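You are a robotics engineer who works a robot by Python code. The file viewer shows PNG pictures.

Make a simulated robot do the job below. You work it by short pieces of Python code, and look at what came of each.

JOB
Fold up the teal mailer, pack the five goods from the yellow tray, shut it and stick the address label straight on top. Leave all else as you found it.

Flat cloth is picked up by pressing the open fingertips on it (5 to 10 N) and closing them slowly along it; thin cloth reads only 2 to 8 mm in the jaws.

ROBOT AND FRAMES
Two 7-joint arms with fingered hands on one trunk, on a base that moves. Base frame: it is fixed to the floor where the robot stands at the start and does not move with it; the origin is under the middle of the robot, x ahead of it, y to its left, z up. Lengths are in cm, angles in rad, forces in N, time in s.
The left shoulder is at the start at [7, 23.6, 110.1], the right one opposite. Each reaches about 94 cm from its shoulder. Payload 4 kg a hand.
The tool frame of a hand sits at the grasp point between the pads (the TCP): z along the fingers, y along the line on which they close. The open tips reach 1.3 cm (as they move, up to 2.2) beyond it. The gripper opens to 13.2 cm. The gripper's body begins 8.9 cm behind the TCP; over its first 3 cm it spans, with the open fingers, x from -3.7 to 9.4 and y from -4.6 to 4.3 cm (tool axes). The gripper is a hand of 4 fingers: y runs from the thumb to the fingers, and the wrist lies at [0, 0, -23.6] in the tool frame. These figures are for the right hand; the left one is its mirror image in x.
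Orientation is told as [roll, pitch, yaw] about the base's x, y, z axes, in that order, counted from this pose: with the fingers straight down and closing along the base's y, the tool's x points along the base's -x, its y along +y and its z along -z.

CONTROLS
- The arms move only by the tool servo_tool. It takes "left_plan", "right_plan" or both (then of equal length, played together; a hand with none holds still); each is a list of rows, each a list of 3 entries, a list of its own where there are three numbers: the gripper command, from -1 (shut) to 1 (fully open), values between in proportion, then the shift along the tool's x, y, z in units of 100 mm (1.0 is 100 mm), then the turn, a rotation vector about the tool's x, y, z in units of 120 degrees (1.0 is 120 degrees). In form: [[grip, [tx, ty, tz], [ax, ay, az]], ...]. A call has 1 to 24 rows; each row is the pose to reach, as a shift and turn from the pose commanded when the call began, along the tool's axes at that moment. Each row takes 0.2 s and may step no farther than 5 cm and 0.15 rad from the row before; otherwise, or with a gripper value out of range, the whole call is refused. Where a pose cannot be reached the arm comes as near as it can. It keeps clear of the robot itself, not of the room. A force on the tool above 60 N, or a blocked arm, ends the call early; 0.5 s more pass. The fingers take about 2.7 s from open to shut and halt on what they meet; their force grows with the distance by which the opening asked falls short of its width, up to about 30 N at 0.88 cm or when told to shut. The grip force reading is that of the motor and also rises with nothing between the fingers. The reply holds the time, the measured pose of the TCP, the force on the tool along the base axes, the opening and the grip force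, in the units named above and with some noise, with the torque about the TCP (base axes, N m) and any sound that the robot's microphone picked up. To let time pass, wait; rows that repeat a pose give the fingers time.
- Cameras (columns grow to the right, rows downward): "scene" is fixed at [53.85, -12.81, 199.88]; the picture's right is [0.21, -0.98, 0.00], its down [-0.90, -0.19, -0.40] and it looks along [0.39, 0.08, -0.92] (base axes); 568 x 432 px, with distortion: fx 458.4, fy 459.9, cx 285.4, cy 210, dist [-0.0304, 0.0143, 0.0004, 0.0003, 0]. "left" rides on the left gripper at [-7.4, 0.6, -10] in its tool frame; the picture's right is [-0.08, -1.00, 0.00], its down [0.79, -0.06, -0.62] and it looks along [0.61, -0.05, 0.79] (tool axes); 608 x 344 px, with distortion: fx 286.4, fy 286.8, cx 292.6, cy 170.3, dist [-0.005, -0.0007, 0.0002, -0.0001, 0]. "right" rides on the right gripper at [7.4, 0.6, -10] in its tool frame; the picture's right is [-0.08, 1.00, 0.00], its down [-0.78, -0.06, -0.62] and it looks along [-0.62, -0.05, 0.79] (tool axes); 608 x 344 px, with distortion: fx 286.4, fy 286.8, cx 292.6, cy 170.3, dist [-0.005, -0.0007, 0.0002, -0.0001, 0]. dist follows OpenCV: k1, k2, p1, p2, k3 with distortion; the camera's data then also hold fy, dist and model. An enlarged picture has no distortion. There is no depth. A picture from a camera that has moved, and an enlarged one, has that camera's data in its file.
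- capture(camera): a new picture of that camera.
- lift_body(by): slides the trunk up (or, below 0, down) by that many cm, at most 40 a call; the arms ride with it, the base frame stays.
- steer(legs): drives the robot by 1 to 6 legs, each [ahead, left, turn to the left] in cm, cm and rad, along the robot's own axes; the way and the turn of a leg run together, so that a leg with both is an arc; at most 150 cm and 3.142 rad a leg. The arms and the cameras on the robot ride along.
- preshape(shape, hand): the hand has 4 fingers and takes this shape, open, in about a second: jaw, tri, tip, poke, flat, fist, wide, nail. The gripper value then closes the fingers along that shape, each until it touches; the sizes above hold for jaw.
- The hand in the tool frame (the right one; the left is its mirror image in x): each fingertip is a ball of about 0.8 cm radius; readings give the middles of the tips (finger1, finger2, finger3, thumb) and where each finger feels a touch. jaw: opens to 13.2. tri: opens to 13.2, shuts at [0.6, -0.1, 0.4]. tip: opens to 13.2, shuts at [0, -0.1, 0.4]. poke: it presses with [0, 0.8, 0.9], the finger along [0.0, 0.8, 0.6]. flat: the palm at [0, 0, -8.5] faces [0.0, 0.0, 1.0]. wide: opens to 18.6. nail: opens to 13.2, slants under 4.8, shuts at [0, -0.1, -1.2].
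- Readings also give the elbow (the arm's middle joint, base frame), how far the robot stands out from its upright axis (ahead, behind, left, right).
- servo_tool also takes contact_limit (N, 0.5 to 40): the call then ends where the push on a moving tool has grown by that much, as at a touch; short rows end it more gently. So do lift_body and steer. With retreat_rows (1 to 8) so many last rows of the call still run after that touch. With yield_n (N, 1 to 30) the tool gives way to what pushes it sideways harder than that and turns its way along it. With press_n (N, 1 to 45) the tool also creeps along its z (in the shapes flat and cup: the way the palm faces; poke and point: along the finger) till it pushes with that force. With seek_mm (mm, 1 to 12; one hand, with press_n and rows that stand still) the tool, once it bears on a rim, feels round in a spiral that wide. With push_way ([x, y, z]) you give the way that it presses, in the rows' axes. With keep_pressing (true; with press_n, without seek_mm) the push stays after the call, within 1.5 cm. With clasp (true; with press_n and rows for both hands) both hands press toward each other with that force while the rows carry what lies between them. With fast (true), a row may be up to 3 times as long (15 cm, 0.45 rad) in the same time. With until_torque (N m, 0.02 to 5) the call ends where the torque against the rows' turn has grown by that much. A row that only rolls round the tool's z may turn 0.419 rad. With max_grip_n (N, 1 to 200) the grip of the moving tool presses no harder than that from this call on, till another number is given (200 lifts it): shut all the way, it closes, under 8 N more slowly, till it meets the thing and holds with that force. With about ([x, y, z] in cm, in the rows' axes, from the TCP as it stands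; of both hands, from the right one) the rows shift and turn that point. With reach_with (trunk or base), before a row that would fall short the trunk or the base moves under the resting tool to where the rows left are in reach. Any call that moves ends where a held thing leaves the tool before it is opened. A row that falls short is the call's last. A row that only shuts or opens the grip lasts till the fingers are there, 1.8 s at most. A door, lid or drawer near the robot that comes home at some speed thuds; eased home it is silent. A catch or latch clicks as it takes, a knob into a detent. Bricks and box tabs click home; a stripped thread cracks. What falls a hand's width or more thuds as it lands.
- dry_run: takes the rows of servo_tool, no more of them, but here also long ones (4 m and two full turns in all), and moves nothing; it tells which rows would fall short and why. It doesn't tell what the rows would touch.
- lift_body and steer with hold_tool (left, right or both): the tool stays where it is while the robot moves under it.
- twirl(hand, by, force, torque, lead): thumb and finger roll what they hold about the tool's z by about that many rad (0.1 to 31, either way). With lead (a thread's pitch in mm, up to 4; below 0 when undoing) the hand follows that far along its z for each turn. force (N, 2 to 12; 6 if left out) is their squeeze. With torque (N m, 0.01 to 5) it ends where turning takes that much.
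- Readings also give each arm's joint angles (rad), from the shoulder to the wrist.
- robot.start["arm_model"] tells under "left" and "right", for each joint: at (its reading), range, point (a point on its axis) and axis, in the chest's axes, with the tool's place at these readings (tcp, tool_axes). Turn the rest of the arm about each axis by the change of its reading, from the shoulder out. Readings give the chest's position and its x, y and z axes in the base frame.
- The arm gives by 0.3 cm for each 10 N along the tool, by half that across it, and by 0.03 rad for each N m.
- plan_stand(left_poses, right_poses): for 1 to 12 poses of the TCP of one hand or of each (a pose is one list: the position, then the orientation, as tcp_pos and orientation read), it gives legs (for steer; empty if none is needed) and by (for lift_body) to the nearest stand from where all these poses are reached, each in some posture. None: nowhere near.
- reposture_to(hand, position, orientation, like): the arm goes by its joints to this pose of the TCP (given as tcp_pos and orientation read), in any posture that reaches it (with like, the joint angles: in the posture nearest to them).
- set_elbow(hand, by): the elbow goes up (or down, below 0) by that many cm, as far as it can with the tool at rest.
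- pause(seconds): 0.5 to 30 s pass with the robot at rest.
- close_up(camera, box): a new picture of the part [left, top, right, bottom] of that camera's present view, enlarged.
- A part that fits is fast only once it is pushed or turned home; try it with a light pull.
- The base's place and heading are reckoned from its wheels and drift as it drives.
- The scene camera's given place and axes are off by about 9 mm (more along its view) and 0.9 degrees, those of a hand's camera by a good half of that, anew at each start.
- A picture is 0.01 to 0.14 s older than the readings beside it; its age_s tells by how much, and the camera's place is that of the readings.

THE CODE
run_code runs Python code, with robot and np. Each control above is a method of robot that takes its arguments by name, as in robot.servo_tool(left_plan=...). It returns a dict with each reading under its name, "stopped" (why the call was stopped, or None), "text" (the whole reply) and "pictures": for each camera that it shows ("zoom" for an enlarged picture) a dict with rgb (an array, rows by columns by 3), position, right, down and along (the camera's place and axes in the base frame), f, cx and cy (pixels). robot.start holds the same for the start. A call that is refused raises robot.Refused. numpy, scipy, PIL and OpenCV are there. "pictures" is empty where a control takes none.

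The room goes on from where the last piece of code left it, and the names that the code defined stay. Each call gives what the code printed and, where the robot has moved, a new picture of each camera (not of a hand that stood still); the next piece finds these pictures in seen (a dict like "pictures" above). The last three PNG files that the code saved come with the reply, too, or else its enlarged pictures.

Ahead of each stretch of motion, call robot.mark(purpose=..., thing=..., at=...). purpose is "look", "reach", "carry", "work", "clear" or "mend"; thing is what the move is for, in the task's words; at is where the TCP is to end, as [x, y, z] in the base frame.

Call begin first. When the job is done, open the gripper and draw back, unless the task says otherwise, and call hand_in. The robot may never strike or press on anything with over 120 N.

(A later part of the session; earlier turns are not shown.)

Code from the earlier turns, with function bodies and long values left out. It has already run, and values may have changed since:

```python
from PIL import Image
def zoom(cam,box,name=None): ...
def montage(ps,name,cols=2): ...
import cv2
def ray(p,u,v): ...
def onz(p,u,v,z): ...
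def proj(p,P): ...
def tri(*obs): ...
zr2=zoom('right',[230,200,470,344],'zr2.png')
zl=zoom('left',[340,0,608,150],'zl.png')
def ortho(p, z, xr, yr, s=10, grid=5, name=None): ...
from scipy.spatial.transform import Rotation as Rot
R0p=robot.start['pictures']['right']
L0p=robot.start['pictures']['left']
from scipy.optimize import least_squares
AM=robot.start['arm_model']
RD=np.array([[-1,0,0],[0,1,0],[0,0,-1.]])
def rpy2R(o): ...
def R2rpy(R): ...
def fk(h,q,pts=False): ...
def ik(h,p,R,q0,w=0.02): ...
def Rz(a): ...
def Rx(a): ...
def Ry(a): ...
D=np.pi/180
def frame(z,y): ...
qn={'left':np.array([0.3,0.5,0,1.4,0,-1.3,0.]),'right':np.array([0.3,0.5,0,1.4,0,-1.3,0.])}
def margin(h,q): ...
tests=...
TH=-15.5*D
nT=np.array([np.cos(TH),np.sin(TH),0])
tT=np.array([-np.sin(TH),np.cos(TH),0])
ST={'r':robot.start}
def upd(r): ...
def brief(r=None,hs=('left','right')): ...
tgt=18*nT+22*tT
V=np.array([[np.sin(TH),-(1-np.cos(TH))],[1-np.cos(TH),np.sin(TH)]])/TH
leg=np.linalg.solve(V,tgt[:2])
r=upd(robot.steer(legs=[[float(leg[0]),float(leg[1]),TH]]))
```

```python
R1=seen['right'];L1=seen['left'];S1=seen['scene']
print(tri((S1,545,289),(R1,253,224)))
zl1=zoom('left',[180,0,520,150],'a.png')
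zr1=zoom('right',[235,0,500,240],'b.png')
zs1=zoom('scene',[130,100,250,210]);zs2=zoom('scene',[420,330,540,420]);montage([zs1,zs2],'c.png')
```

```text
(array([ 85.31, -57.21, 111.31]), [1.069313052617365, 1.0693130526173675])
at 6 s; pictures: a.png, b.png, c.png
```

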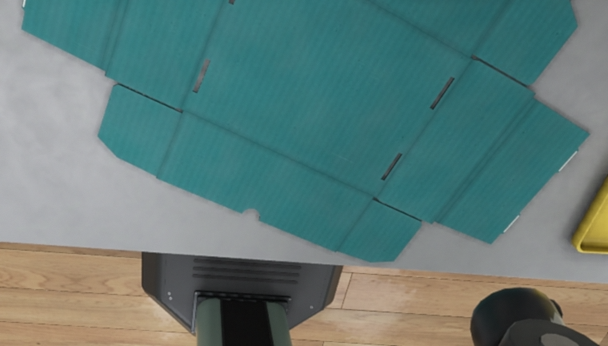

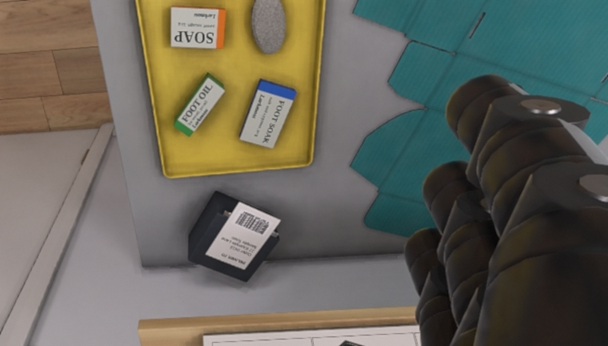

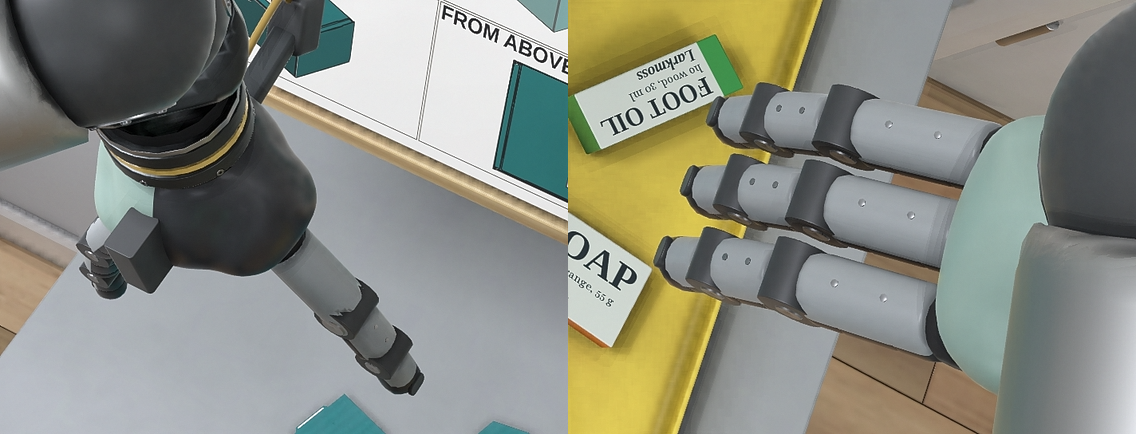

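```python
from scipy.spatial.transform import Slerp
CMD={'left':None,'right':None};GR={'left':1.0,'right':1.0}
def meas(h,r=None):
    r=r or ST['r'];return np.array(r[h+'_tcp_pos'],float),rpy2R(r[h+'_orientation'])
def cur(h): return CMD[h] if CMD[h] is not None else meas(h)
def g_of(w): return float(np.clip(w/13.2*2-1,-1,1))
def ang(Ra,Rb): return np.linalg.norm(Rot.from_matrix(Ra.T@Rb).as_rotvec())
def chest():
    r=ST['r'];return np.array(r['chest position']),np.array(r['chest axes']).T
def qnow(h): return np.array(ST['r'][h+'_joint angles'])
def ikw(h,p,R,q0=None,w=0.05):
    c,A=chest();return ik(h,A.T@(np.array(p)-c),A.T@R,qnow(h) if q0 is None else np.array(q0,float),w)
def fkw(h,q):
    c,A=chest();X,R,P=fk(h,q,True);return A@X+c,A@R,P@A.T+c
class Fr:
    def __init__(s,o,a): s.o=np.array(o,float);s.a=a;s.R=Rz(a)
    def p(s,*x): return s.o+s.R@np.array(x[0] if len(x)==1 else x,float)
    def inv(s,P): return (np.array(P,float)-s.o)@s.R
    def F(s,z,y): return s.R@frame(z,y)
    def Fx(s,z,x):
        z=np.array(z,float);return s.R@frame(z,np.cross(z,np.array(x,float)))
TB=Fr(56*nT+25*tT+[0,0,79.5],TH)
B=Fr((80.5,2.5,79.5),-35.2*D)
for h,p,R in [('left',B.p(3.5,2,13),B.F((0,0,-1),(0,1,0))),('left',B.p(3.5,2,13),B.F((0,0,-1),(0,-1,0))),('right',TB.p(-12,-22,12),TB.Fx((.75,.6,-.3),(0,0,1)))]:
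    for q0 in (qnow(h),[.5,.3,-.5,1.2,0,-1.4,-1.3],[.5,.3,-.5,1.2,0,-1.4,1.6]):
        q,e,er=ikw(h,p,R,q0);print(h,q,'%.2f %.3f m%.2f'%(e,er,margin(h,q)),'elbow',TB.inv(fkw(h,q)[2][3]))
        path=[TB.inv(fkw(h,qnow(h)+(q-qnow(h))*s)[0]) for s in np.linspace(0,1,6)]
        print('    ',np.array(path).round(0).tolist())
```

```text
left [ 1.63 -0.07 -2.25  0.96 -1.02  0.43 -2.37] 0.00 0.000 m0.32 elbow [ 3.46 15.7  55.89]
     [[24.0, 13.0, 45.0], [26.0, 11.0, 39.0], [27.0, 9.0, 33.0], [27.0, 6.0, 26.0], [26.0, 3.0, 19.0], [25.0, -0.0, 13.0]]
left [ 0.88 -0.31 -0.53  0.71  1.42 -1.8   0.37] 0.00 0.000 m0.05 elbow [-4.2   8.4  36.99]
     [[24.0, 13.0, 45.0], [37.0, -10.0, 45.0], [44.0, -24.0, 58.0], [51.0, -13.0, 61.0], [46.0, 3.0, 39.0], [25.0, -0.0, 13.0]]
left [ 0.65 -0.22 -0.3   1.15  0.05 -1.83  1.55] 0.00 0.000 m0.18 elbow [-8.4  11.94 30.61]
     [[24.0, 13.0, 45.0], [31.0, -6.0, 38.0], [35.0, -22.0, 41.0], [40.0, -22.0, 44.0], [40.0, -10.0, 32.0], [25.0, -0.0, 13.0]]
left [ 1.44 -0.02 -1.75  0.76 -1.35  0.03  0.45] 0.00 0.000 m0.11 elbow [ 3.17 16.65 50.48]
     [[24.0, 13.0, 45.0], [26.0, 11.0, 39.0], [28.0, 8.0, 33.0], [28.0, 5.0, 27.0], [27.0, 2.0, 20.0], [25.0, -0.0, 13.0]]
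left [ 0.64 -0.23 -0.27  1.15 -0.06 -1.83 -1.52] 0.00 0.000 m0.17 elbow [-8.44 11.83 30.61]
     [[24.0, 13.0, 45.0], [31.0, -5.0, 38.0], [34.0, -22.0, 40.0], [39.0, -23.0, 43.0], [40.0, -11.0, 32.0], [25.0, -0.0, 13.0]]
left [ 1.03 -0.4   0.13  0.5   1.47 -1.41  3.  ] 2.74 0.239 m0.00 elbow [-1.93  7.29 41.72]
     [[24.0, 13.0, 45.0], [35.0, -15.0, 53.0], [42.0, -26.0, 74.0], [52.0, -7.0, 77.0], [51.0, 11.0, 44.0], [26.0, 2.0, 12.0]]
right [-1.14  0.46  0.15  2.19 -0.39  0.32  1.68] 0.00 0.000 m0.01 elbow [-57.43 -42.91  40.09]
     [[13.0, -48.0, 53.0], [8.0, -50.0, 34.0], [-0.0, -45.0, 19.0], [-8.0, -35.0, 11.0], [-12.0, -26.0, 10.0], [-12.0, -22.0, 12.0]]
right [-0.49 -0.4   0.18  2.51  1.47 -2.01 -0.94] 3.71 0.524 m0.00 elbow [-43.35 -13.93  25.91]
     [[13.0, -48.0, 53.0], [21.0, -54.0, 37.0], [26.0, -54.0, 32.0], [16.0, -61.0, 27.0], [-4.0, -51.0, 11.0], [-9.0, -21.0, 14.0]]
right [-0.84  1.18 -0.72  2.18  0.62  0.29  1.95] 0.00 0.000 m0.32 elbow [-40.16 -58.23  43.81]
     [[13.0, -48.0, 53.0], [11.0, -53.0, 36.0], [4.0, -49.0, 20.0], [-4.0, -39.0, 10.0], [-9.0, -28.0, 9.0], [-12.0, -22.0, 12.0]]
at 6 s; pictures: none, as the robot has not moved
```

```python
def densify(h,wps,ds,da,n=None):
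    p0,R0=cur(h);K=[(p0,R0,GR[h])]
    for w in wps:
        p,R=w[0],w[1];g=w[2] if len(w)>2 and w[2] is not None else K[-1][2]
        K.append((K[-1][0] if p is None else np.array(p,float),K[-1][1] if R is None else R,g))
    c=[max(np.linalg.norm(b[0]-a[0])/ds,ang(a[1],b[1])/da,1e-3) for a,b in zip(K,K[1:])]
    C=np.r_[0,np.cumsum(c)]
    if n is None: return int(np.ceil(C[-1]-1e-6))
    out=[]
    for s in np.linspace(0,C[-1],n+1)[1:]:
        i=min(np.searchsorted(C,s-1e-9)-1,len(c)-1);i=max(i,0);f=(s-C[i])/c[i];a,b=K[i],K[i+1]
        R=a[1]@Rot.from_rotvec(f*Rot.from_matrix(a[1].T@b[1]).as_rotvec()).as_matrix()
        out.append((a[0]+f*(b[0]-a[0]),R,a[2]+f*(b[2]-a[2])))
    return out
def torows(h,poses):
    p0,R0=cur(h)
    return [[float(np.clip(g,-1,1)),(R0.T@(p-p0)/10).tolist(),(Rot.from_matrix(R0.T@R).as_rotvec()/(2*np.pi/3)).tolist()] for p,R,g in poses]
def play(P,quiet=False,**kw):
    n=len(next(iter(P.values())));k=int(np.ceil(n/24));m=int(np.ceil(n/k))
    for i in range(0,n,m):
        r=upd(robot.servo_tool(**{h+'_plan':torows(h,P[h][i:i+m]) for h in P},**kw))
        for h in P:
            p,R,g=P[h][i:i+m][-1];pm,Rm=meas(h)
            GR[h]=g
            ok=r['stopped'] is None and not any(a in kw for a in('press_n','yield_n')) and np.linalg.norm(pm-p)<0.6 and ang(R,Rm)<0.04
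            CMD[h]=(p,R) if ok else None
            if not ok and not quiet: print('  [%s off target by %.2f cm %.3f rad]'%(h,np.linalg.norm(pm-p),ang(R,Rm)))
        if not quiet:
            for l in r['text'].split('\n'):
                if ':' not in l or any(k in l.lower() for k in ('sound','click','thud','short','heard')): print('  >',l)
        if r['stopped']: break
    return r
def plan(left=None,right=None,ds=4.0,da=0.13,hold=0,n=None):
    W={h:w for h,w in (('left',left),('right',right)) if w}
    n=n or max(1,max(densify(h,W[h],ds,da) for h in W))
    P={h:densify(h,W[h],ds,da,n) for h in W}
    for h in P: P[h]+= [P[h][-1]]*hold
    return P
def move(left=None,right=None,ds=4.0,da=0.13,hold=0,n=None,quiet=False,**kw):
    return play(plan(left,right,ds,da,hold,n),quiet,**kw)
def dry(left=None,right=None,n=12):
    P=plan(left,right,n=n)
    r=robot.dry_run(**{h+'_plan':torows(h,P[h]) for h in P});print(r['text'])
def show(F=None,hs=('left','right')):
    r=ST['r'];F=F or B
    print('t=%.1f stopped=%s'%(r['clock'],r['stopped']))
    for h in hs:
        p,R=meas(h);Rl=F.R.T@R
        print(' ',h,'p',F.inv(p),'z',Rl[:,2],'y',Rl[:,1],'F',np.array(r[h+'_force'])@F.R,'w',r[h+'_grip_width'],'gf',r[h+'_gripper_force'],r[h+'_shape'],'q',qnow(h))
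        for k in r:
            if k.startswith(h) and ('touch' in k or 'feel' in k): print('    ',k,r[k])
def tips(h,F=None):
    F=F or B;p,R=meas(h);return F.inv(np.array(ST['r'][h+'_fingertips'])@R.T+p)
wl=[(B.p(3.5,2,11),B.F((0,0,-1),(0,1,0)))]
wr=[(TB.p(-12,-22,12),TB.Fx((.75,.6,-.3),(0,0,1)))]
dry(left=wl);dry(right=wr)
```

```text
every row is in reach
left fingertips at the last pose, as now bent (base frame): [[90.4, 7.0, 90.2], [88.5, 8.3, 90.2], [86.6, 9.7, 90.2], [79.9, -3.9, 90.3]]
every row is in reach
right fingertips at the last pose, as now bent (base frame): [[46.9, -15.3, 93.5], [46.3, -15.5, 91.3], [45.7, -15.8, 89.1], [40.4, -1.9, 91.3]]
at 6 s; pictures: scene
```

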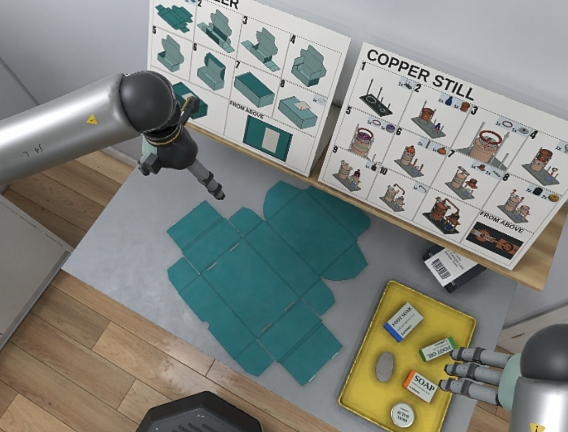

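```python
def orthoF(ps,F,z,xr,yr,s=20,grid=1,name=None):
    H=int((xr[1]-xr[0])*s);W=int((yr[1]-yr[0])*s)
    X=xr[1]-(np.arange(H)+.5)/s;Y=yr[1]-(np.arange(W)+.5)/s
    XX,YY=np.meshgrid(X,Y,indexing='ij')
    Pw=np.c_[XX.ravel(),YY.ravel(),np.full(XX.size,z)]@F.R.T+F.o
    im=np.zeros((H,W,3),np.uint8)
    for p in (ps if isinstance(ps,list) else [ps]):
        uv=proj(p,Pw).astype(np.float32);h,w=p['rgb'].shape[:2]
        m=((uv[:,0]>0)&(uv[:,0]<w-1)&(uv[:,1]>0)&(uv[:,1]<h-1)&((Pw-p['position'])@p['along']>0)).reshape(H,W)
        t=cv2.remap(p['rgb'],uv[:,0].reshape(H,W),uv[:,1].reshape(H,W),cv2.INTER_CUBIC);im[m]=t[m]
    raw=im.copy()
    if grid:
        o=im.copy()
        for x in np.arange(np.ceil(xr[0]/grid)*grid,xr[1],grid):
            r=int((xr[1]-x)*s);cv2.line(o,(0,r),(W,r),(255,255,255),1)
            for q in (im,o): cv2.putText(q,'%g'%x,(0,r-2),0,0.4,(255,0,0),1)
        for y in np.arange(np.ceil(yr[0]/grid)*grid,yr[1],grid):
            c=int((yr[1]-y)*s);cv2.line(o,(c,0),(c,H),(255,255,255),1)
            for q in (im,o): cv2.putText(q,'%g'%y,(c+2,12),0,0.4,(255,0,0),1)
        im=cv2.addWeighted(im,0.85,o,0.15,0)
    if name: Image.fromarray(im).save(name)
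    return raw
tiles=[zoom('scene',[x,y,x+95,y+72]) for x in (160,230,290) for y in (170,225,280,325)]
raw=orthoF(tiles,B,0,(-18,40),(-30,30),s=20,grid=5,name='blank_map.png')
rawB=raw
```

```text
at 6 s; pictures: blank_map.png
```

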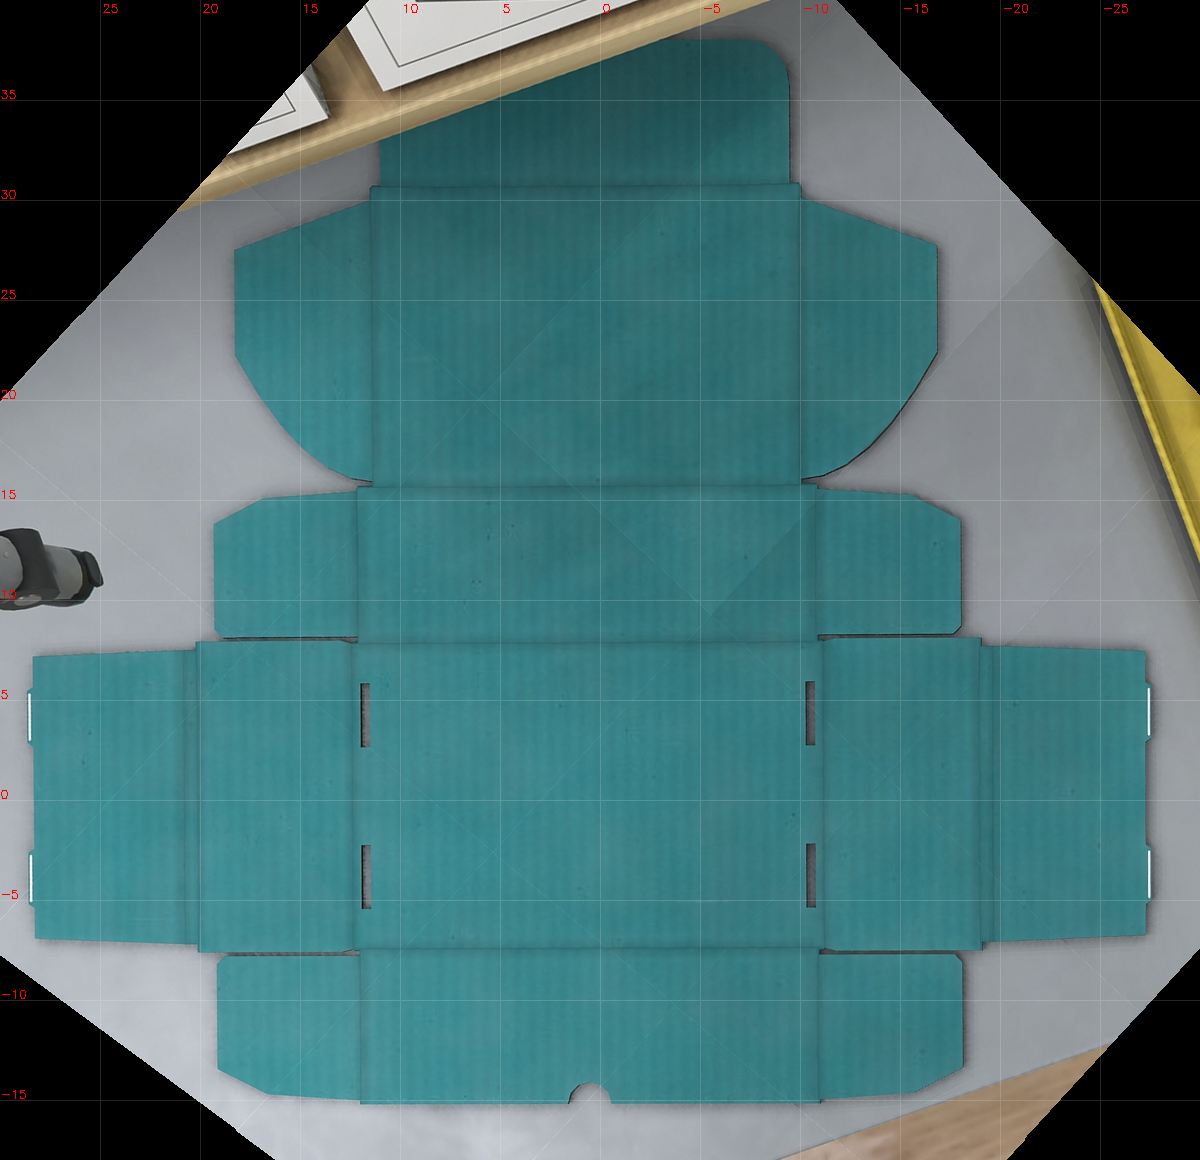

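```python
B=Fr(B.p(0.25,0.6,0),-35.0*D)
VIEWS={'S':S1,'L0':L0p,'R0':R0p,'L1':L1,'R1':R1}
r1=ST['r']
robot.mark(purpose='reach',thing='teal mailer',at=B.p(3.3,2,9).tolist())
upd(robot.preshape(shape='poke',hand='right'))
print(ST['r']['right_fingertips'],ST['r']['right_grip_width'])
move(left=[(B.p(3.3,2,9),B.F((0,0,-1),(0,1,0)))],right=[(TB.p(-8,-26,14),TB.Fx((.75,.6,-.35),(0,0,1)))])
show(TB);print(ST['r']['text'])
```

```text
[[2.3, 0.98, -3.12], [0.01, 1.04, -3.25], [-2.32, 1.08, -3.15], [0.05, 0.3, 0.53]] 0.0
t=12.9 stopped=None
  left p [24.94  0.52  8.94] z [-0.  0. -1.] y [0.33 0.94 0.  ] F [-0.35  0.52  0.  ] w 13.18 gf 0.1 jaw q [ 1.57 -0.09 -2.32  0.89 -0.95  0.44 -2.36]
  right p [ -7.99 -25.94  14.02] z [ 0.73  0.58 -0.34] y [ 0.62 -0.78 -0.  ] F [-0.21 -0.37  0.3 ] w 0.0 gf 0.0 poke q [-0.89  0.1   0.58  2.22 -1.04  0.14  1.73]
clock: 12.9
left_tcp_pos: [84.82, 2.96, 88.44]
left_orientation: [0.003, 0.003, -0.607]
left_force: [-0.2, 0.6, 0.0]
left_torque: [0.0, 0.01, 0.01]
left_grip_width: 13.18
left_gripper_force: 0.1
left_shape: jaw
left_fingertips: [[-2.3, 7.46, 0.49], [0.03, 7.35, 0.52], [2.27, 7.33, 0.46], [0.07, -7.56, 0.44]]
left_joint angles: [1.567, -0.093, -2.316, 0.885, -0.953, 0.44, -2.363]
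left_elbow: [67.41, 22.73, 132.8]
right_tcp_pos: [46.01, -13.73, 93.52]
right_orientation: [-0.002, 1.219, -2.742]
right_force: [-0.3, -0.3, 0.3]
right_torque: [0.01, 0.04, -0.01]
right_grip_width: 0.0
right_gripper_force: 0.0
right_shape: poke
right_fingertips: [[2.36, 1.02, -3.3], [0.03, 1.03, -3.28], [-2.31, 1.08, -3.33], [-0.02, -0.01, 0.45]]
right_joint angles: [-0.892, 0.098, 0.583, 2.222, -1.04, 0.14, 1.726]
right_elbow: [-2.15, -6.92, 111.14]
left joints allow a turn about the tool's z of: [0.873, -6.109]
right joints allow a turn about the tool's z of: [1.222, -4.887]
trunk travel left (down, up): [-83.1, 10.9]
robot x, y, heading: [22.94, 15.66, -0.263]
stands out: [73.3, 28.8, 29.9, 47.1]
chest position: [23.24, 15.93, 134.81]
chest axes: [[0.9658, -0.2592, -0.0021], [0.2592, 0.9658, 0.001], [0.0018, -0.0015, 1.0]]
at 13 s; pictures: scene, right, left
```

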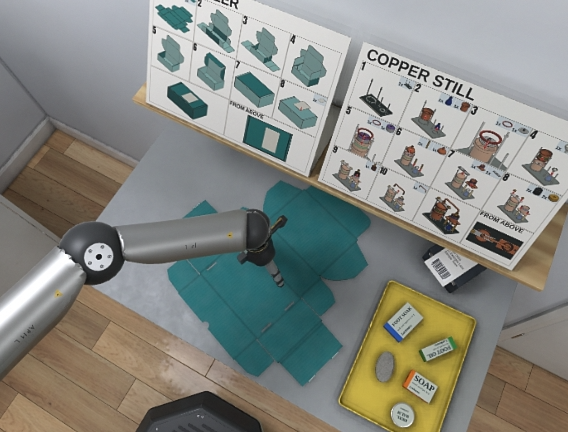

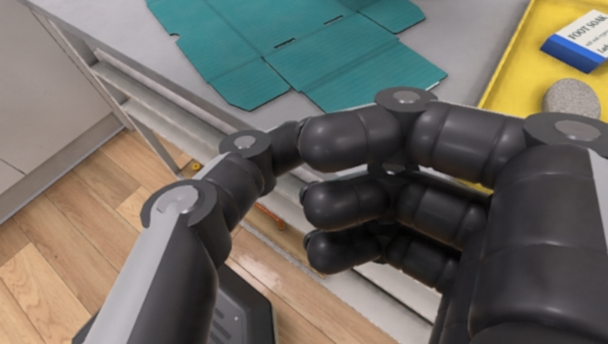

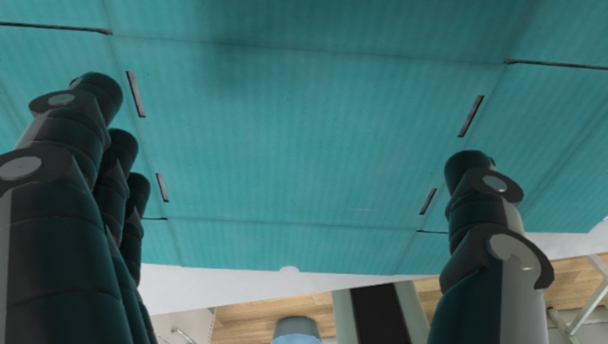

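```python
L2=seen['left'];R2=seen['right'];S2=seen['scene'];r2=ST['r']
B0=Fr((80.5,2.5,79.5),-35.2*D)
zl2a=zoom('left',[0,0,320,181]);zl2b=zoom('left',[300,0,608,174]);zl2c=zoom('left',[130,150,460,337])
zr2a=zoom('right',[135,0,300,120]);zr2b=zoom('right',[270,0,460,110])
feat=[(365,683),(365,747),(366,845),(366,909),(810,681),(810,745),(811,843),(811,908),(590,1090),(33,657),(35,938),(1145,651),(1145,935),(981,640),(983,948),(196,644),(198,950),(963,1067),(915,1092),(218,1069),(268,1095),(961,519),(214,524),(937,245),(937,352),(800,190),(810,485),(358,640),(358,950),(820,637),(820,950),(961,955),(961,630)]
FX=np.array([[40-(r+.5)/20,30-(c+.5)/20,0] for c,r in feat])
def feats(im):
    f=im.astype(np.float32)+8;t=np.log((f[...,1]+f[...,2])/(2*f[...,0]));t=np.clip(t/0.5,0,1)
    g=np.log(f.sum(2));g=g-cv2.GaussianBlur(g,(0,0),10)
    return cv2.GaussianBlur(np.dstack([t,np.clip(2*g,-1,1)]).astype(np.float32),(0,0),1.5)
fB=feats(rawB)
def match(p,F,z=0,srch=50,hw=24,thr=0.75):
    o=orthoF(p,F,z,(-18,40),(-30,30),s=20,grid=0);fo=feats(o);out={}
    for i,(c,r) in enumerate(feat):
        T=fB[max(r-hw,0):r+hw,max(c-hw,0):c+hw]
        r0,c0=max(r-hw-srch,0),max(c-hw-srch,0);Wn=fo[r0:r+hw+srch,c0:c+hw+srch]
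        M=cv2.matchTemplate(Wn,T,cv2.TM_CCOEFF_NORMED);_,s,_,(x,y)=cv2.minMaxLoc(M)
        rr,cc=r0+y+min(hw,r),c0+x+min(hw,c)
        if s>thr and o[max(rr-hw,0):rr+hw,max(cc-hw,0):cc+hw].sum(2).min()>0:
            out[i]=(proj(p,F.p(40-(rr+.5)/20,30-(cc+.5)/20,z))[0],s,(cc-c,rr-r))
    return out
VV={'zl':(zl,'left',0),'zr2':(zr2,'right',0),'zl1':(zl1,'left',1),'zr1':(zr1,'right',1),'zl2a':(zl2a,'left',1),'zl2b':(zl2b,'left',1),'zl2c':(zl2c,'left',1),'zr2a':(zr2a,'right',1),'zr2b':(zr2b,'right',1)}
MM={k:match(v[0],B0) for k,v in VV.items()}
for k in MM: print(k,{i:(round(m[1],2),m[2]) for i,m in MM[k].items()})
zs3=zoom('scene',[245,240,310,300],'c.png')
print(proj(zs3,B.p(tips('left')[3])))
p,R=meas('left',r1);print(proj(zs1,np.array(r1['left_fingertips'])@R.T+p))
p,R=meas('right',r1);print(proj(zs2,np.array(r1['right_fingertips'])@R.T+p))
montage([zr2a,zr2b],'a.png')
```

```text
zl {12: (0.97, (7, 26)), 14: (0.96, (0, 27)), 17: (0.96, (0, 33)), 18: (0.97, (-1, 34)), 31: (0.95, (0, 27))}
zr2 {23: (0.95, (-40, 33)), 24: (0.92, (-39, 37)), 25: (0.96, (-45, 30))}
zl1 {2: (0.81, (-23, 42)), 3: (0.84, (-22, 44)), 4: (0.82, (-10, 34)), 5: (0.8, (-9, 33)), 6: (0.82, (-8, 38)), 7: (0.77, (-8, 37)), 8: (0.96, (-14, 45)), 11: (0.87, (-5, 30)), 12: (0.97, (-2, 34)), 13: (0.98, (-9, 30)), 14: (0.96, (-6, 36)), 16: (0.99, (-27, 47)), 17: (0.95, (-5, 40)), 18: (0.97, (-6, 42)), 19: (0.92, (-25, 50)), 20: (0.93, (-47, 41)), 21: (0.96, (-9, 29)), 29: (0.91, (-11, 32)), 30: (0.78, (-7, 39)), 31: (0.92, (-6, 37)), 32: (0.96, (-9, 31))}
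zr1 {4: (0.88, (-34, 48)), 11: (0.85, (-29, 43)), 13: (0.99, (-31, 46)), 21: (0.99, (-33, 44)), 23: (0.99, (-37, 41)), 24: (0.99, (-36, 43)), 25: (0.98, (-41, 40)), 26: (0.93, (-37, 44)), 29: (0.78, (-35, 47)), 32: (0.98, (-31, 46))}
zl2a {0: (0.83, (-39, 50)), 27: (0.78, (-41, 50))}
zl2b {4: (0.85, (0, 47)), 5: (0.78, (1, 50)), 29: (0.89, (-1, 43))}
zl2c {}
zr2a {14: (0.91, (-44, 24)), 18: (0.93, (-50, 34)), 30: (0.79, (-50, 25)), 31: (0.91, (-45, 23))}
zr2b {13: (0.94, (-46, 5)), 14: (0.91, (-44, 23)), 21: (0.95, (-48, 0)), 31: (0.91, (-45, 23)), 32: (0.9, (-46, 4))}
[[231.72 322.08]]
[[117.71 213.03]
 [ 92.41 251.81]
 [ 65.57 288.18]
 [358.87 380.89]]
[[ 87.81 274.76]
 [110.83 198.69]
 [139.3  126.97]
 [601.84 449.13]]
at 13 s; pictures: c.png, a.png
```

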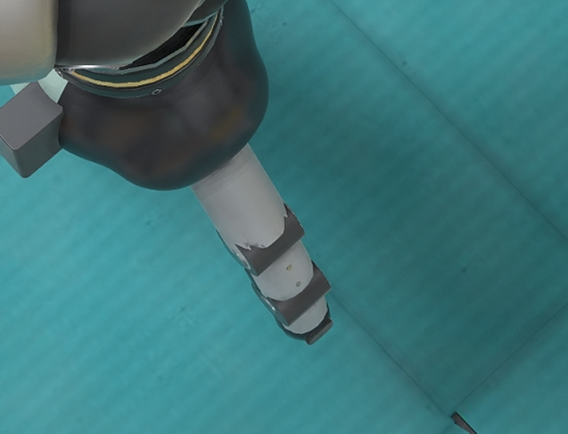

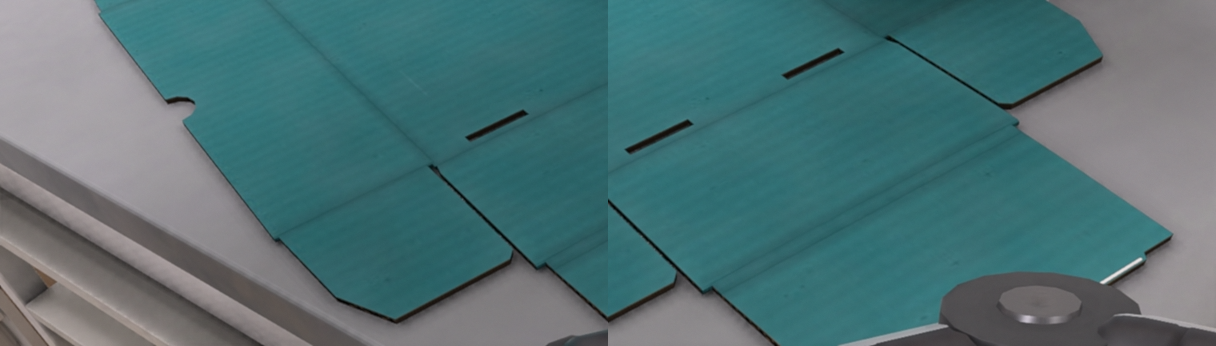

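```python
def corr(p,cam,x):
    # x: 6 params in the camera's own axes (shift, rotvec)
    q=dict(p);A=np.c_[p['right'],p['down'],p['along']]
    q['position']=np.array(p['position'])+A@x[:3];A=A@Rot.from_rotvec(x[3:6]).as_matrix()
    q['right'],q['down'],q['along']=A.T
    return q
def odo(p,o):
    q=dict(p);R=Rz(o[2]);c=np.array([0,0,0.])
    q['position']=R@p['position']+[o[0],o[1],0]
    for k in('right','down','along'): q[k]=R@p[k]
    return q
def tipw(h,r,i): p,R=meas(h,r);return R@np.array(r[h+'_fingertips'][i])+p
tipobs=[(zs3,'scene',tipw('left',r2,3),(306,315),4),(zs1,'scene',tipw('left',r1,3),(401,375),4),
 (zs2,'scene',tipw('right',r1,0),(116,265),5),(zs2,'scene',tipw('right',r1,1),(142,192),5),(zs2,'scene',tipw('right',r1,2),(168,120),5),
 (L2,'left',tipw('left',r2,3),(470,174),4),(L2,'left',tipw('left',r2,0),(97,97),4),(R1,'right',tipw('right',r1,3),(115,158),4),(R1,'right',tipw('right',r1,0),(492,78),4)]
uvS=proj(S1,FX@B0.R.T+B0.o)
CI={'scene':0,'left':6,'right':12}
def pts3(x):
    c=corr(S1,'scene',x[:6]);return np.array([onz(c,u,v,x[21]) for u,v in uvS])
def res(x):
    Pw=pts3(x);out=[]
    for k,(p,cam,ep) in VV.items():
        c=corr(p,cam,x[CI[cam]:CI[cam]+6])
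        if ep==0: c=odo(c,x[18:21])
        for i,m in MM[k].items(): out+=list((proj(c,Pw[i])[0]-m[0])/(p['f']*0.003))
    for p,cam,X,uv,s in tipobs: out+=list((proj(corr(p,cam,x[CI[cam]:CI[cam]+6]),X)[0]-uv)/s)
    out+=list(x[:3]/0.8)+list(x[3:6]/0.012)+list(x[6:9]/0.35)+list(x[9:12]/0.007)+list(x[12:15]/0.35)+list(x[15:18]/0.007)+list(x[18:20]/1.0)+[x[20]/0.015]
    return np.array(out)
x=np.zeros(22);x[21]=79.5
for it in range(3):
    s=least_squares(res,x,loss='soft_l1',x_scale=np.r_[[1]*3,[.01]*3,[1]*3,[.01]*3,[1]*3,[.01]*3,1,1,.01,1]);x=s.x
    Pw=pts3(x)
    # rigid fit of map
    a=np.arctan2(*(lambda A,Bq:((A[:,0]*Bq[:,1]-A[:,1]*Bq[:,0]).sum(),(A[:,:2]*Bq[:,:2]).sum()))(FX-FX.mean(0),Pw-Pw.mean(0)))
    Fm=Fr(Pw.mean(0)-Rz(a)@FX.mean(0),a)
    print(np.round(x,3).tolist(),len(s.fun),np.sqrt(np.mean(s.fun**2)),'scale',np.linalg.norm(Pw-Pw.mean(0))/np.linalg.norm(FX-FX.mean(0)))
    for k,(p,cam,ep) in VV.items():
        c=corr(p,cam,x[CI[cam]:CI[cam]+6]);c=odo(c,x[18:21]) if ep==0 else c
        MM[k]=match(c,Fm,srch=16,thr=0.72)
print({k:len(MM[k]) for k in MM})
print(res(x)[-39:])
print(np.sqrt(np.diag(np.linalg.inv(s.jac.T@s.jac))).round(3).tolist())
print(Fm.o,Fm.a/D)
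```

```text
[0.118, 0.259, -1.025, 0.001, -0.021, -0.005, -0.219, -0.426, 0.688, -0.005, 0.002, -0.0, 0.04, 0.459, 0.721, 0.004, 0.001, -0.003, 0.004, -0.632, 0.009, 80.121] 145 0.8684481019488547 scale 1.004695977773614
[0.119, 0.237, -0.937, 0.001, -0.021, -0.006, -0.175, -0.419, 0.677, -0.005, 0.002, 0.0, 0.016, 0.424, 0.759, 0.004, 0.002, -0.003, -0.012, -0.791, 0.011, 80.187] 171 0.9789679844294493 scale 1.0033427157244719
[0.084, 0.203, -0.968, 0.0, -0.02, -0.006, -0.179, -0.415, 0.66, -0.005, 0.002, 0.001, 0.009, 0.422, 0.754, 0.003, 0.002, -0.003, -0.029, -0.735, 0.01, 80.188] 169 0.9371979061593977 scale 1.003537429428825
{'zl': 5, 'zr2': 3, 'zl1': 22, 'zr1': 10, 'zl2a': 1, 'zl2b': 3, 'zl2c': 6, 'zr2a': 7, 'zr2b': 9}
[-2.69 -0.72 -0.6   0.35  0.48  0.21 -0.   -0.17  0.6   0.1  -1.65  0.11 -0.56  0.38  1.03  0.58  0.17  0.91  0.11  0.25 -1.21  0.03 -1.7  -0.46
 -0.51 -1.19  1.89 -0.75  0.25  0.1   0.03  1.21  2.15  0.49  0.23 -0.44 -0.03 -0.73  0.69]
[0.28, 0.255, 0.235, 0.002, 0.002, 0.003, 0.102, 0.103, 0.087, 0.001, 0.002, 0.003, 0.122, 0.136, 0.146, 0.003, 0.002, 0.003, 0.065, 0.284, 0.004, 0.114]
[79.42  4.68 80.19] -34.566304289783645
at 13 s; pictures: none, as the robot has not moved
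```

```python
CAL={c:x[i:i+6].copy() for c,i in CI.items()};ODO=x[18:21].copy()
def C(p,cam): return corr(p,cam,CAL[cam])
def zc(cam,box,name=None): return C(zoom(cam,box,name),cam)
def cap(cam): return C(robot.capture(camera=cam)['pictures'][cam],cam)
ZT=80.0
B=Fr(Fm.p(0.25,0.6,0)*[1,1,0]+[0,0,ZT],-34.35*D)
e=[onz(C(S1,'scene'),62,268,ZT),onz(C(S1,'scene'),300,413,ZT),onz(C(zl1,'left'),1,243,ZT),onz(C(zl1,'left'),607,281,ZT),onz(C(zl1,'left'),300,262,ZT)]
print(np.array(e));print([round(float(p@nT),2) for p in e],[round(float(p@tT),2) for p in e])
print('back',onz(C(zr1,'right'),141,266,ZT)@nT,onz(C(zr1,'right'),400,257,ZT)@nT)
orthoF(C(S1,'scene'),Fr(56*nT+25*tT+[0,0,ZT],TH),0,(-15,62),(-70,52),s=9,grid=5,name='map.png');
print(B.o, B.o@nT,B.o@tT)
```

```text
[[ 73.2   56.94  80.  ]
 [ 52.38 -14.78  80.  ]
 [ 69.14  43.34  80.  ]
 [ 49.94 -29.58  80.  ]
 [ 59.9    8.39  80.  ]]
[55.32, 54.43, 55.04, 56.03, 55.48] [74.43, -0.25, 60.24, -15.16, 24.09]
back 115.38111117987516 116.39602389704196
[79.97  5.03 80.  ] 75.71303546515848 26.21611372395488
at 13 s; pictures: map.png
```

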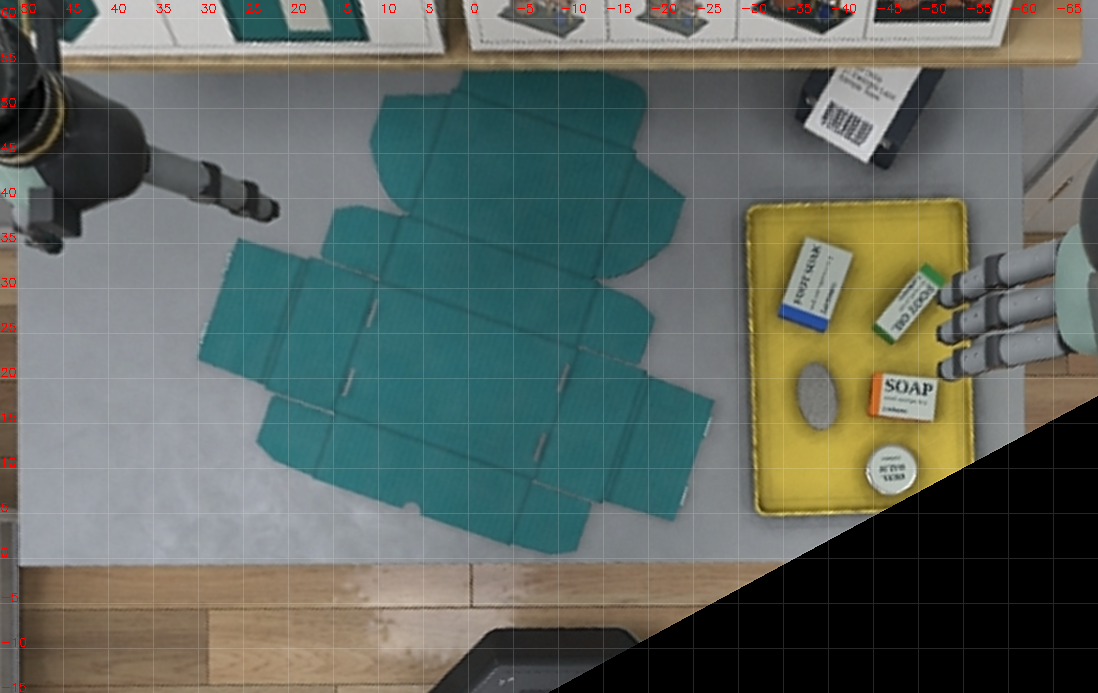

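```python
TB=Fr(np.array([59.9,8.39,ZT])+1.0*tT-0.1*nT,-15.2*D)
Bt=Fr(TB.p(5.45,4,0),TB.a)
Rl=B.F((0,0,-1),(0,1,0))
robot.mark(purpose='reach',thing='teal mailer',at=B.p(3.3,2,1.5).tolist())
move(left=[(B.p(3.3,2,2.6),Rl)],ds=3.5)
move(left=[(B.p(3.3,2,0.8),Rl)],ds=0.4,contact_limit=3)
show(hs=['left']);print(tips('left'));print(ST['r']['text'][:900])
dry(left=[(Bt.p(3.3,2,1.5),Bt.F((0,0,-1),(0,1,0)))])
```

```text
[left off target by 0.80 cm 0.001 rad]
t=15.4 stopped=stopped in row 5 (left hand): the force on the tool changed by as much as was asked; the commanded pose now lies on the row's line, as far along as the tool got
  left p [3.05 2.25 1.52] z [-0. -0. -1.] y [ 0.  1. -0.] F [-0.24 -0.53  0.4 ] w 13.19 gf 0.1 jaw q [ 1.41 -0.05 -2.26  0.82 -0.94  0.31 -2.44]
[[ 5.35  9.71  1.02]
 [ 3.02  9.6   0.99]
 [ 0.78  9.58  1.05]
 [ 3.03 -5.37  1.22]]
clock: 15.4
left_tcp_pos: [83.75, 5.17, 81.52]
left_orientation: [-0.001, 0.0, -0.6]
left_force: [-0.5, -0.3, 0.4]
left_torque: [0.02, -0.02, 0.02]
left_grip_width: 13.19
left_gripper_force: 0.1
left_shape: jaw
left_fingertips: [[-2.3, 7.46, 0.49], [0.03, 7.35, 0.52], [2.27, 7.33, 0.46], [0.01, -7.62, 0.31]]
left_joint angles: [1.412, -0.054, -2.26, 0.822, -0.935, 0.312, -2.443]
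left_elbow: [67.44, 24.13, 127.62]
right_tcp_pos: [46.04, -13.77, 93.53]
right_orientation: [-0.002, 1.219, -2.742]
right_force: [-0.4, -0.7, 0.0]
right_torque: [-0.01, -0.03, -0.01]
right_grip_width: 0.0
right_gripper_force: 0.1
right_shape: poke
right_fingertips: [[2.36, 1.02, -3.3], [0.03, 1.03, -3.28], [-2.31, 1.08, -3.33], [-0.02, -0.01, 0.45]]
right_joint angles: [-0.89, 0.099, 0.583, 2.22, -1.04, 0.14, 1.726]
right_elbow: [-1.77, -6.73, 111.38]
left joints allow a turn about the tool's z of: [0.698, -6.283
every row is in reach
left fingertips at the last pose, as now bent (base frame): [[74.2, 19.3, 81.0], [72.0, 19.9, 81.0], [69.8, 20.5, 81.0], [68.1, 5.4, 81.2]]
at 15 s; pictures: scene, left
```

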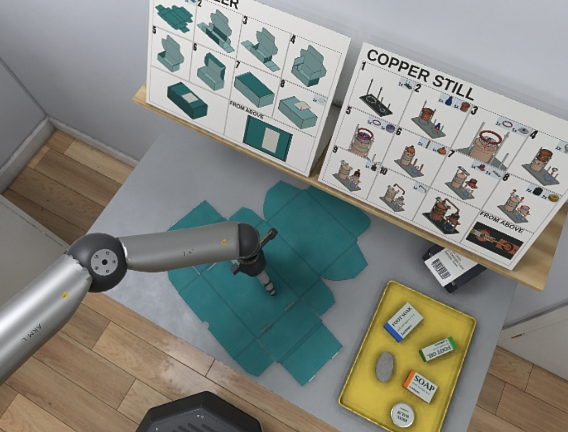

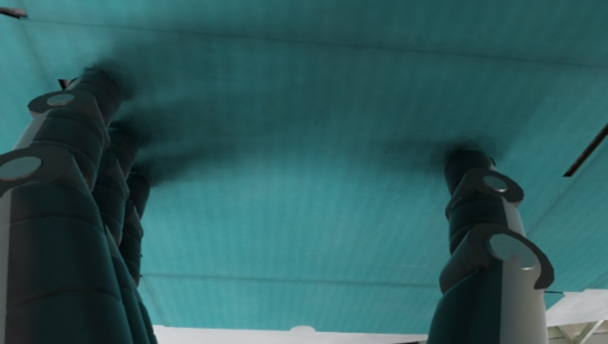

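```python
pl=B.inv(meas('left')[0])
robot.mark(purpose='carry',thing='teal mailer',at=Bt.p(pl).tolist())
Bh=Fr((B.o+Bt.o)/2,(B.a+Bt.a)/2)
move(left=[(Bh.p(pl),Bh.F((0,0,-1),(0,1,0)))],n=8,press_n=6)
show(Bh,hs=['left']);print(tips('left',Bh))
orthoF(zc('scene',[130,190,390,420]),Bh,0.2,(-20,40),(-32,32),s=14,grid=5,name='map.png');
```

```text
[left off target by 0.18 cm 0.004 rad]
t=17.5 stopped=None
  left p [3.12 2.1  1.47] z [ 0.  0. -1.] y [0. 1. 0.] F [1.84 0.3  6.3 ] w 13.15 gf 0.1 jaw q [ 1.45  0.17 -2.15  1.29 -0.96  0.03 -2.14]
     left_touch [[-2.26, 7.3, 1.18], [0.07, 7.42, 1.21], [2.23, 7.32, 1.17], [0.0, -7.62, 1.21]]
[[ 5.46  9.35  1.  ]
 [ 3.14  9.54  0.89]
 [ 0.84  9.34  1.01]
 [ 3.09 -5.49  1.07]]
at 17 s; pictures: scene, left, map.png
```

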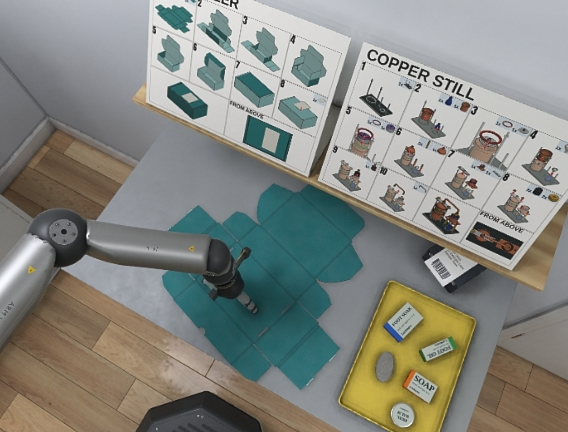

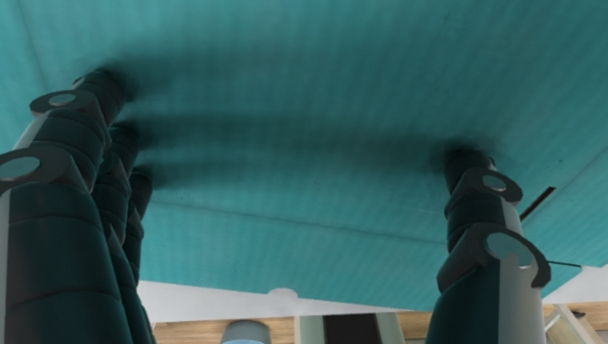

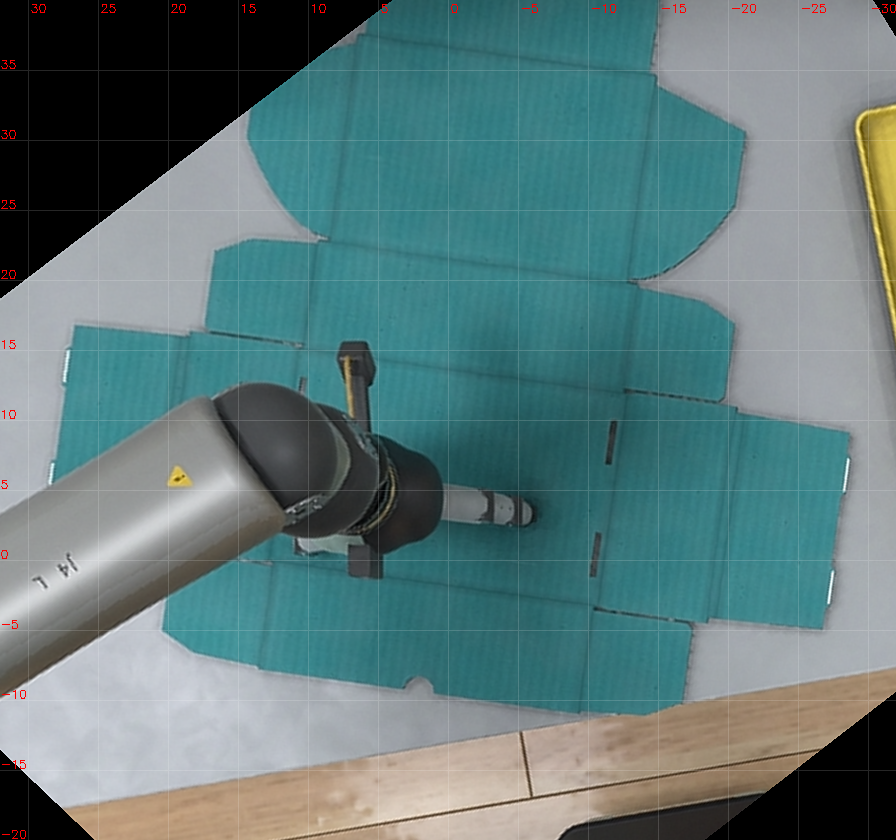

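```python
OFF=np.array([0.25,0.6,0]);DA=0.2*D
MX=(FX-OFF)@Rz(DA)*1.0035   # features in the box frame
def fitpose(ps,F,use=None,srch=40,z=0.2,thr=0.8,it=3):
    for k in range(it):
        Fq=Fr(F.o-Rz(F.a-DA)@OFF,F.a-DA);A=[];Bq=[];ids=[]
        for p in ps:
            for i,m in match(p,Fq,z=z,srch=srch,thr=thr).items():
                if use is None or i in use: A.append(MX[i]);Bq.append(onz(p,*m[0],ZT+z));ids.append(i)
        A=np.array(A)[:,:2];Bq=np.array(Bq)[:,:2];w=np.ones(len(A),bool)
        for j in range(4):
            a0,b0=A[w].mean(0),Bq[w].mean(0);a_,b_=A[w]-a0,Bq[w]-b0
            a=np.arctan2((a_[:,0]*b_[:,1]-a_[:,1]*b_[:,0]).sum(),(a_*b_).sum());R=Rz(a)[:2,:2]
            e=np.linalg.norm((A-a0)@R.T+b0-Bq,axis=1);w=e<max(0.15,2*np.median(e))
        o=b0-R@a0;F=Fr([o[0],o[1],ZT],a);srch=14
    print('fit n=%d/%d rms %.2f  in table frame'%(w.sum(),len(w),np.sqrt((e[w]**2).mean())),TB.inv(F.o),'%.1f deg'%((F.a-TB.a)/D))
    return F
def sv(): return [zc('scene',[140,220,300,342]),zc('scene',[220,290,380,412]),zc('scene',[230,200,390,322])]
Bn=fitpose(sv(),Fr(Bh.p(5.9,-0.3,0),Bh.a-7.5*D))
print('moved',TB.inv(Bn.o)-TB.inv(B.o),(Bn.a-B.a)/D)
B=Bn
print(tips('left'));print(ST['r']['text'][:700])
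```

```text
fit n=32/34 rms 0.07  in table frame [18.72  1.47  0.  ] -17.6 deg
moved [-1.62  0.45  0.  ] 1.5408030064723275
[[-1.76  9.25  1.  ]
 [-4.09  9.12  0.89]
 [-6.33  8.59  1.01]
 [-2.04 -5.77  1.07]]
clock: 17.5
left_tcp_pos: [76.89, 9.02, 81.47]
left_orientation: [0.002, -0.002, -0.435]
left_force: [1.8, -0.5, 6.3]
left_torque: [0.1, -0.07, -0.04]
left_grip_width: 13.15
left_gripper_force: 0.1
left_shape: jaw
left_fingertips: [[-2.32, 7.25, 0.49], [0.0, 7.44, 0.59], [2.3, 7.23, 0.47], [0.02, -7.59, 0.38]]
left_touch: [[-2.26, 7.3, 1.18], [0.07, 7.42, 1.21], [2.23, 7.32, 1.17], [0.0, -7.62, 1.21]]
left_joint angles: [1.445, 0.169, -2.149, 1.293, -0.962, 0.03, -2.143]
left_elbow: [69.75, 31.53, 129.15]
right_tcp_pos: [46.01, -13.74, 93.54]
right_orientation: [-0.002, 1.219, -2.741]
right_force: [-0.5, -0.1, 0.5]
right_torque: [-0.03, -0.02, -0.02]
right_grip_width: 0.0
right_gripper_force
at 17 s; pictures: 063_zoom.png, 064_zoom.png, 065_zoom.png
```

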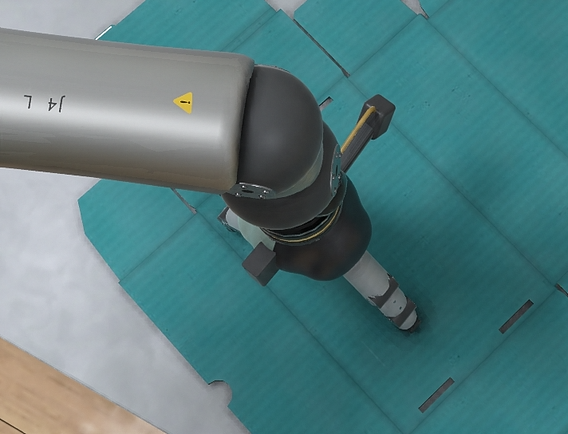

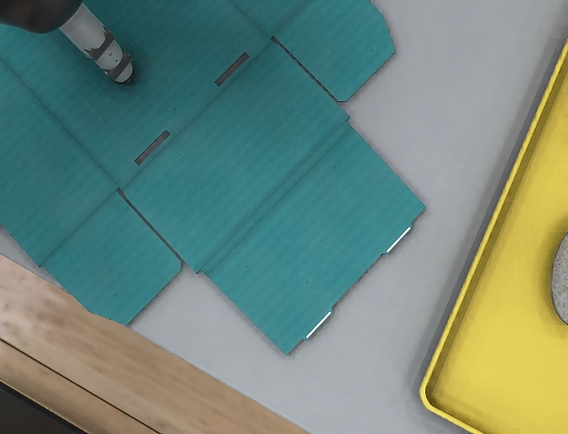

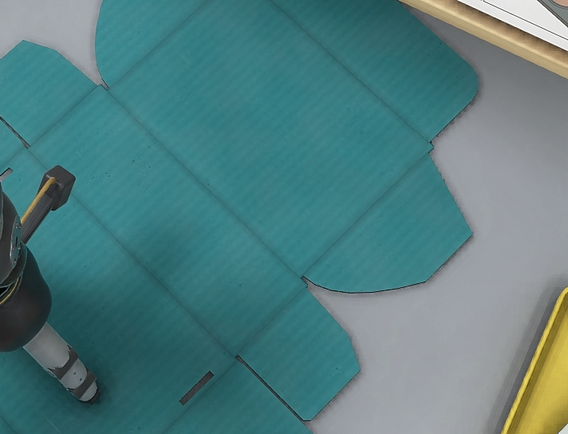

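```python
def rel(h,F): p,R=cur(h);return F.inv(p),F.R.T@R
def lerpF(A,Bq,f): return Fr(A.o+(Bq.o-A.o)*f,A.a+(Bq.a-A.a)*f)
pl,Rlb=rel('left',B)
Bh=lerpF(B,Bt,0.25)
move(left=[(Bh.p(pl),Bh.R@Rlb)],n=10,press_n=10)
show(Bh,hs=['left'])
Bn=fitpose(sv(),lerpF(B,Bh,0.6),srch=50);print('want',TB.inv(Bh.o),(Bh.a-TB.a)/D)
Image.fromarray(np.zeros((8,8,3),np.uint8)).save('x.png')
```

```text
[left off target by 0.24 cm 0.006 rad]
t=20.0 stopped=None
  left p [-2.87  1.6   1.42] z [ 0.01  0.   -1.  ] y [-0.14  0.99  0.  ] F [ 4.62 -0.34 10.5 ] w 13.16 gf 0.0 jaw q [ 1.44  0.23 -2.12  1.44 -0.98 -0.07 -2.  ]
     left_touch [[-2.27, 7.43, 1.23], [-0.01, 7.43, 1.23], [2.28, 7.41, 1.07], [0.06, -7.54, 1.09]]
fit n=28/31 rms 0.06  in table frame [17.57  1.69  0.  ] -16.3 deg
want [15.4  2.1  0. ] -13.206897745145755
at 20 s; pictures: scene, left, x.png
```

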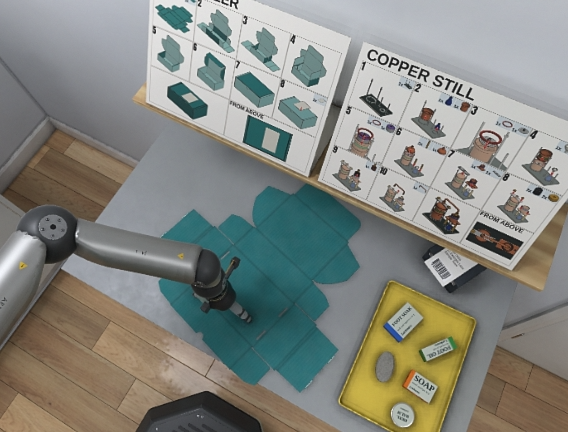

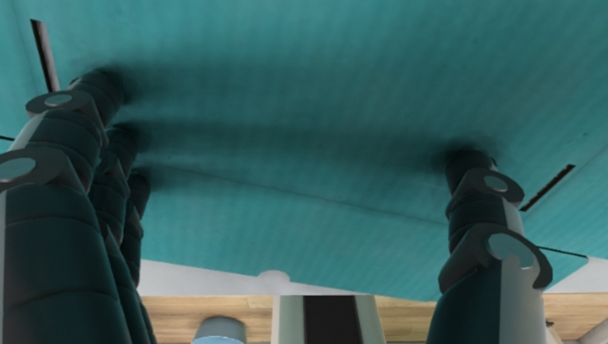

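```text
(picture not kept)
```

```python
B=Bn
def tipoff(h,i): return np.array(ST['r'][h+'_fingertips'][i],float)
def at_tip(P,R,off): return np.array(P)-R@np.array(off)
TH_OPEN=np.array([0.03,-7.56,0.44])
Rp=TB.F((0.42,0.18,-0.89),(0.1,0.98,0.2))
p0,R0=cur('left')
tg=B.p(16.4,15.2,0.8)
wl=[(p0+[0,0,2.5],R0),(at_tip(tg+[0,0,2.5],Rp,TH_OPEN),Rp),(at_tip(tg+[0,0,0.9],Rp,TH_OPEN),Rp)]
dry(left=wl)
robot.mark(purpose='reach',thing='teal mailer',at=at_tip(tg,Rp,TH_OPEN).tolist())
move(left=wl)
show(hs=['left']);print(tips('left'))
zc('scene',[170,185,280,269],'a.png');
```

```text
every row is in reach
left fingertips at the last pose, as now bent (base frame): [[106.2, 23.7, 85.3], [104.3, 24.7, 84.5], [102.4, 25.6, 83.6], [99.2, 11.0, 81.1]]
t=22.4 stopped=None
  left p [14.62 22.53  3.4 ] z [ 0.34  0.29 -0.9 ] y [-0.19  0.95  0.23] F [ 0.71 -0.97  0.5 ] w 13.16 gf 0.1 jaw q [ 1.37  0.16 -2.19  0.73 -0.77 -0.11 -2.52]
[[15.52 29.8   5.37]
 [13.39 29.73  4.65]
 [11.26 29.52  3.88]
 [16.26 15.42  1.27]]
at 22 s; pictures: scene, left, a.png
```

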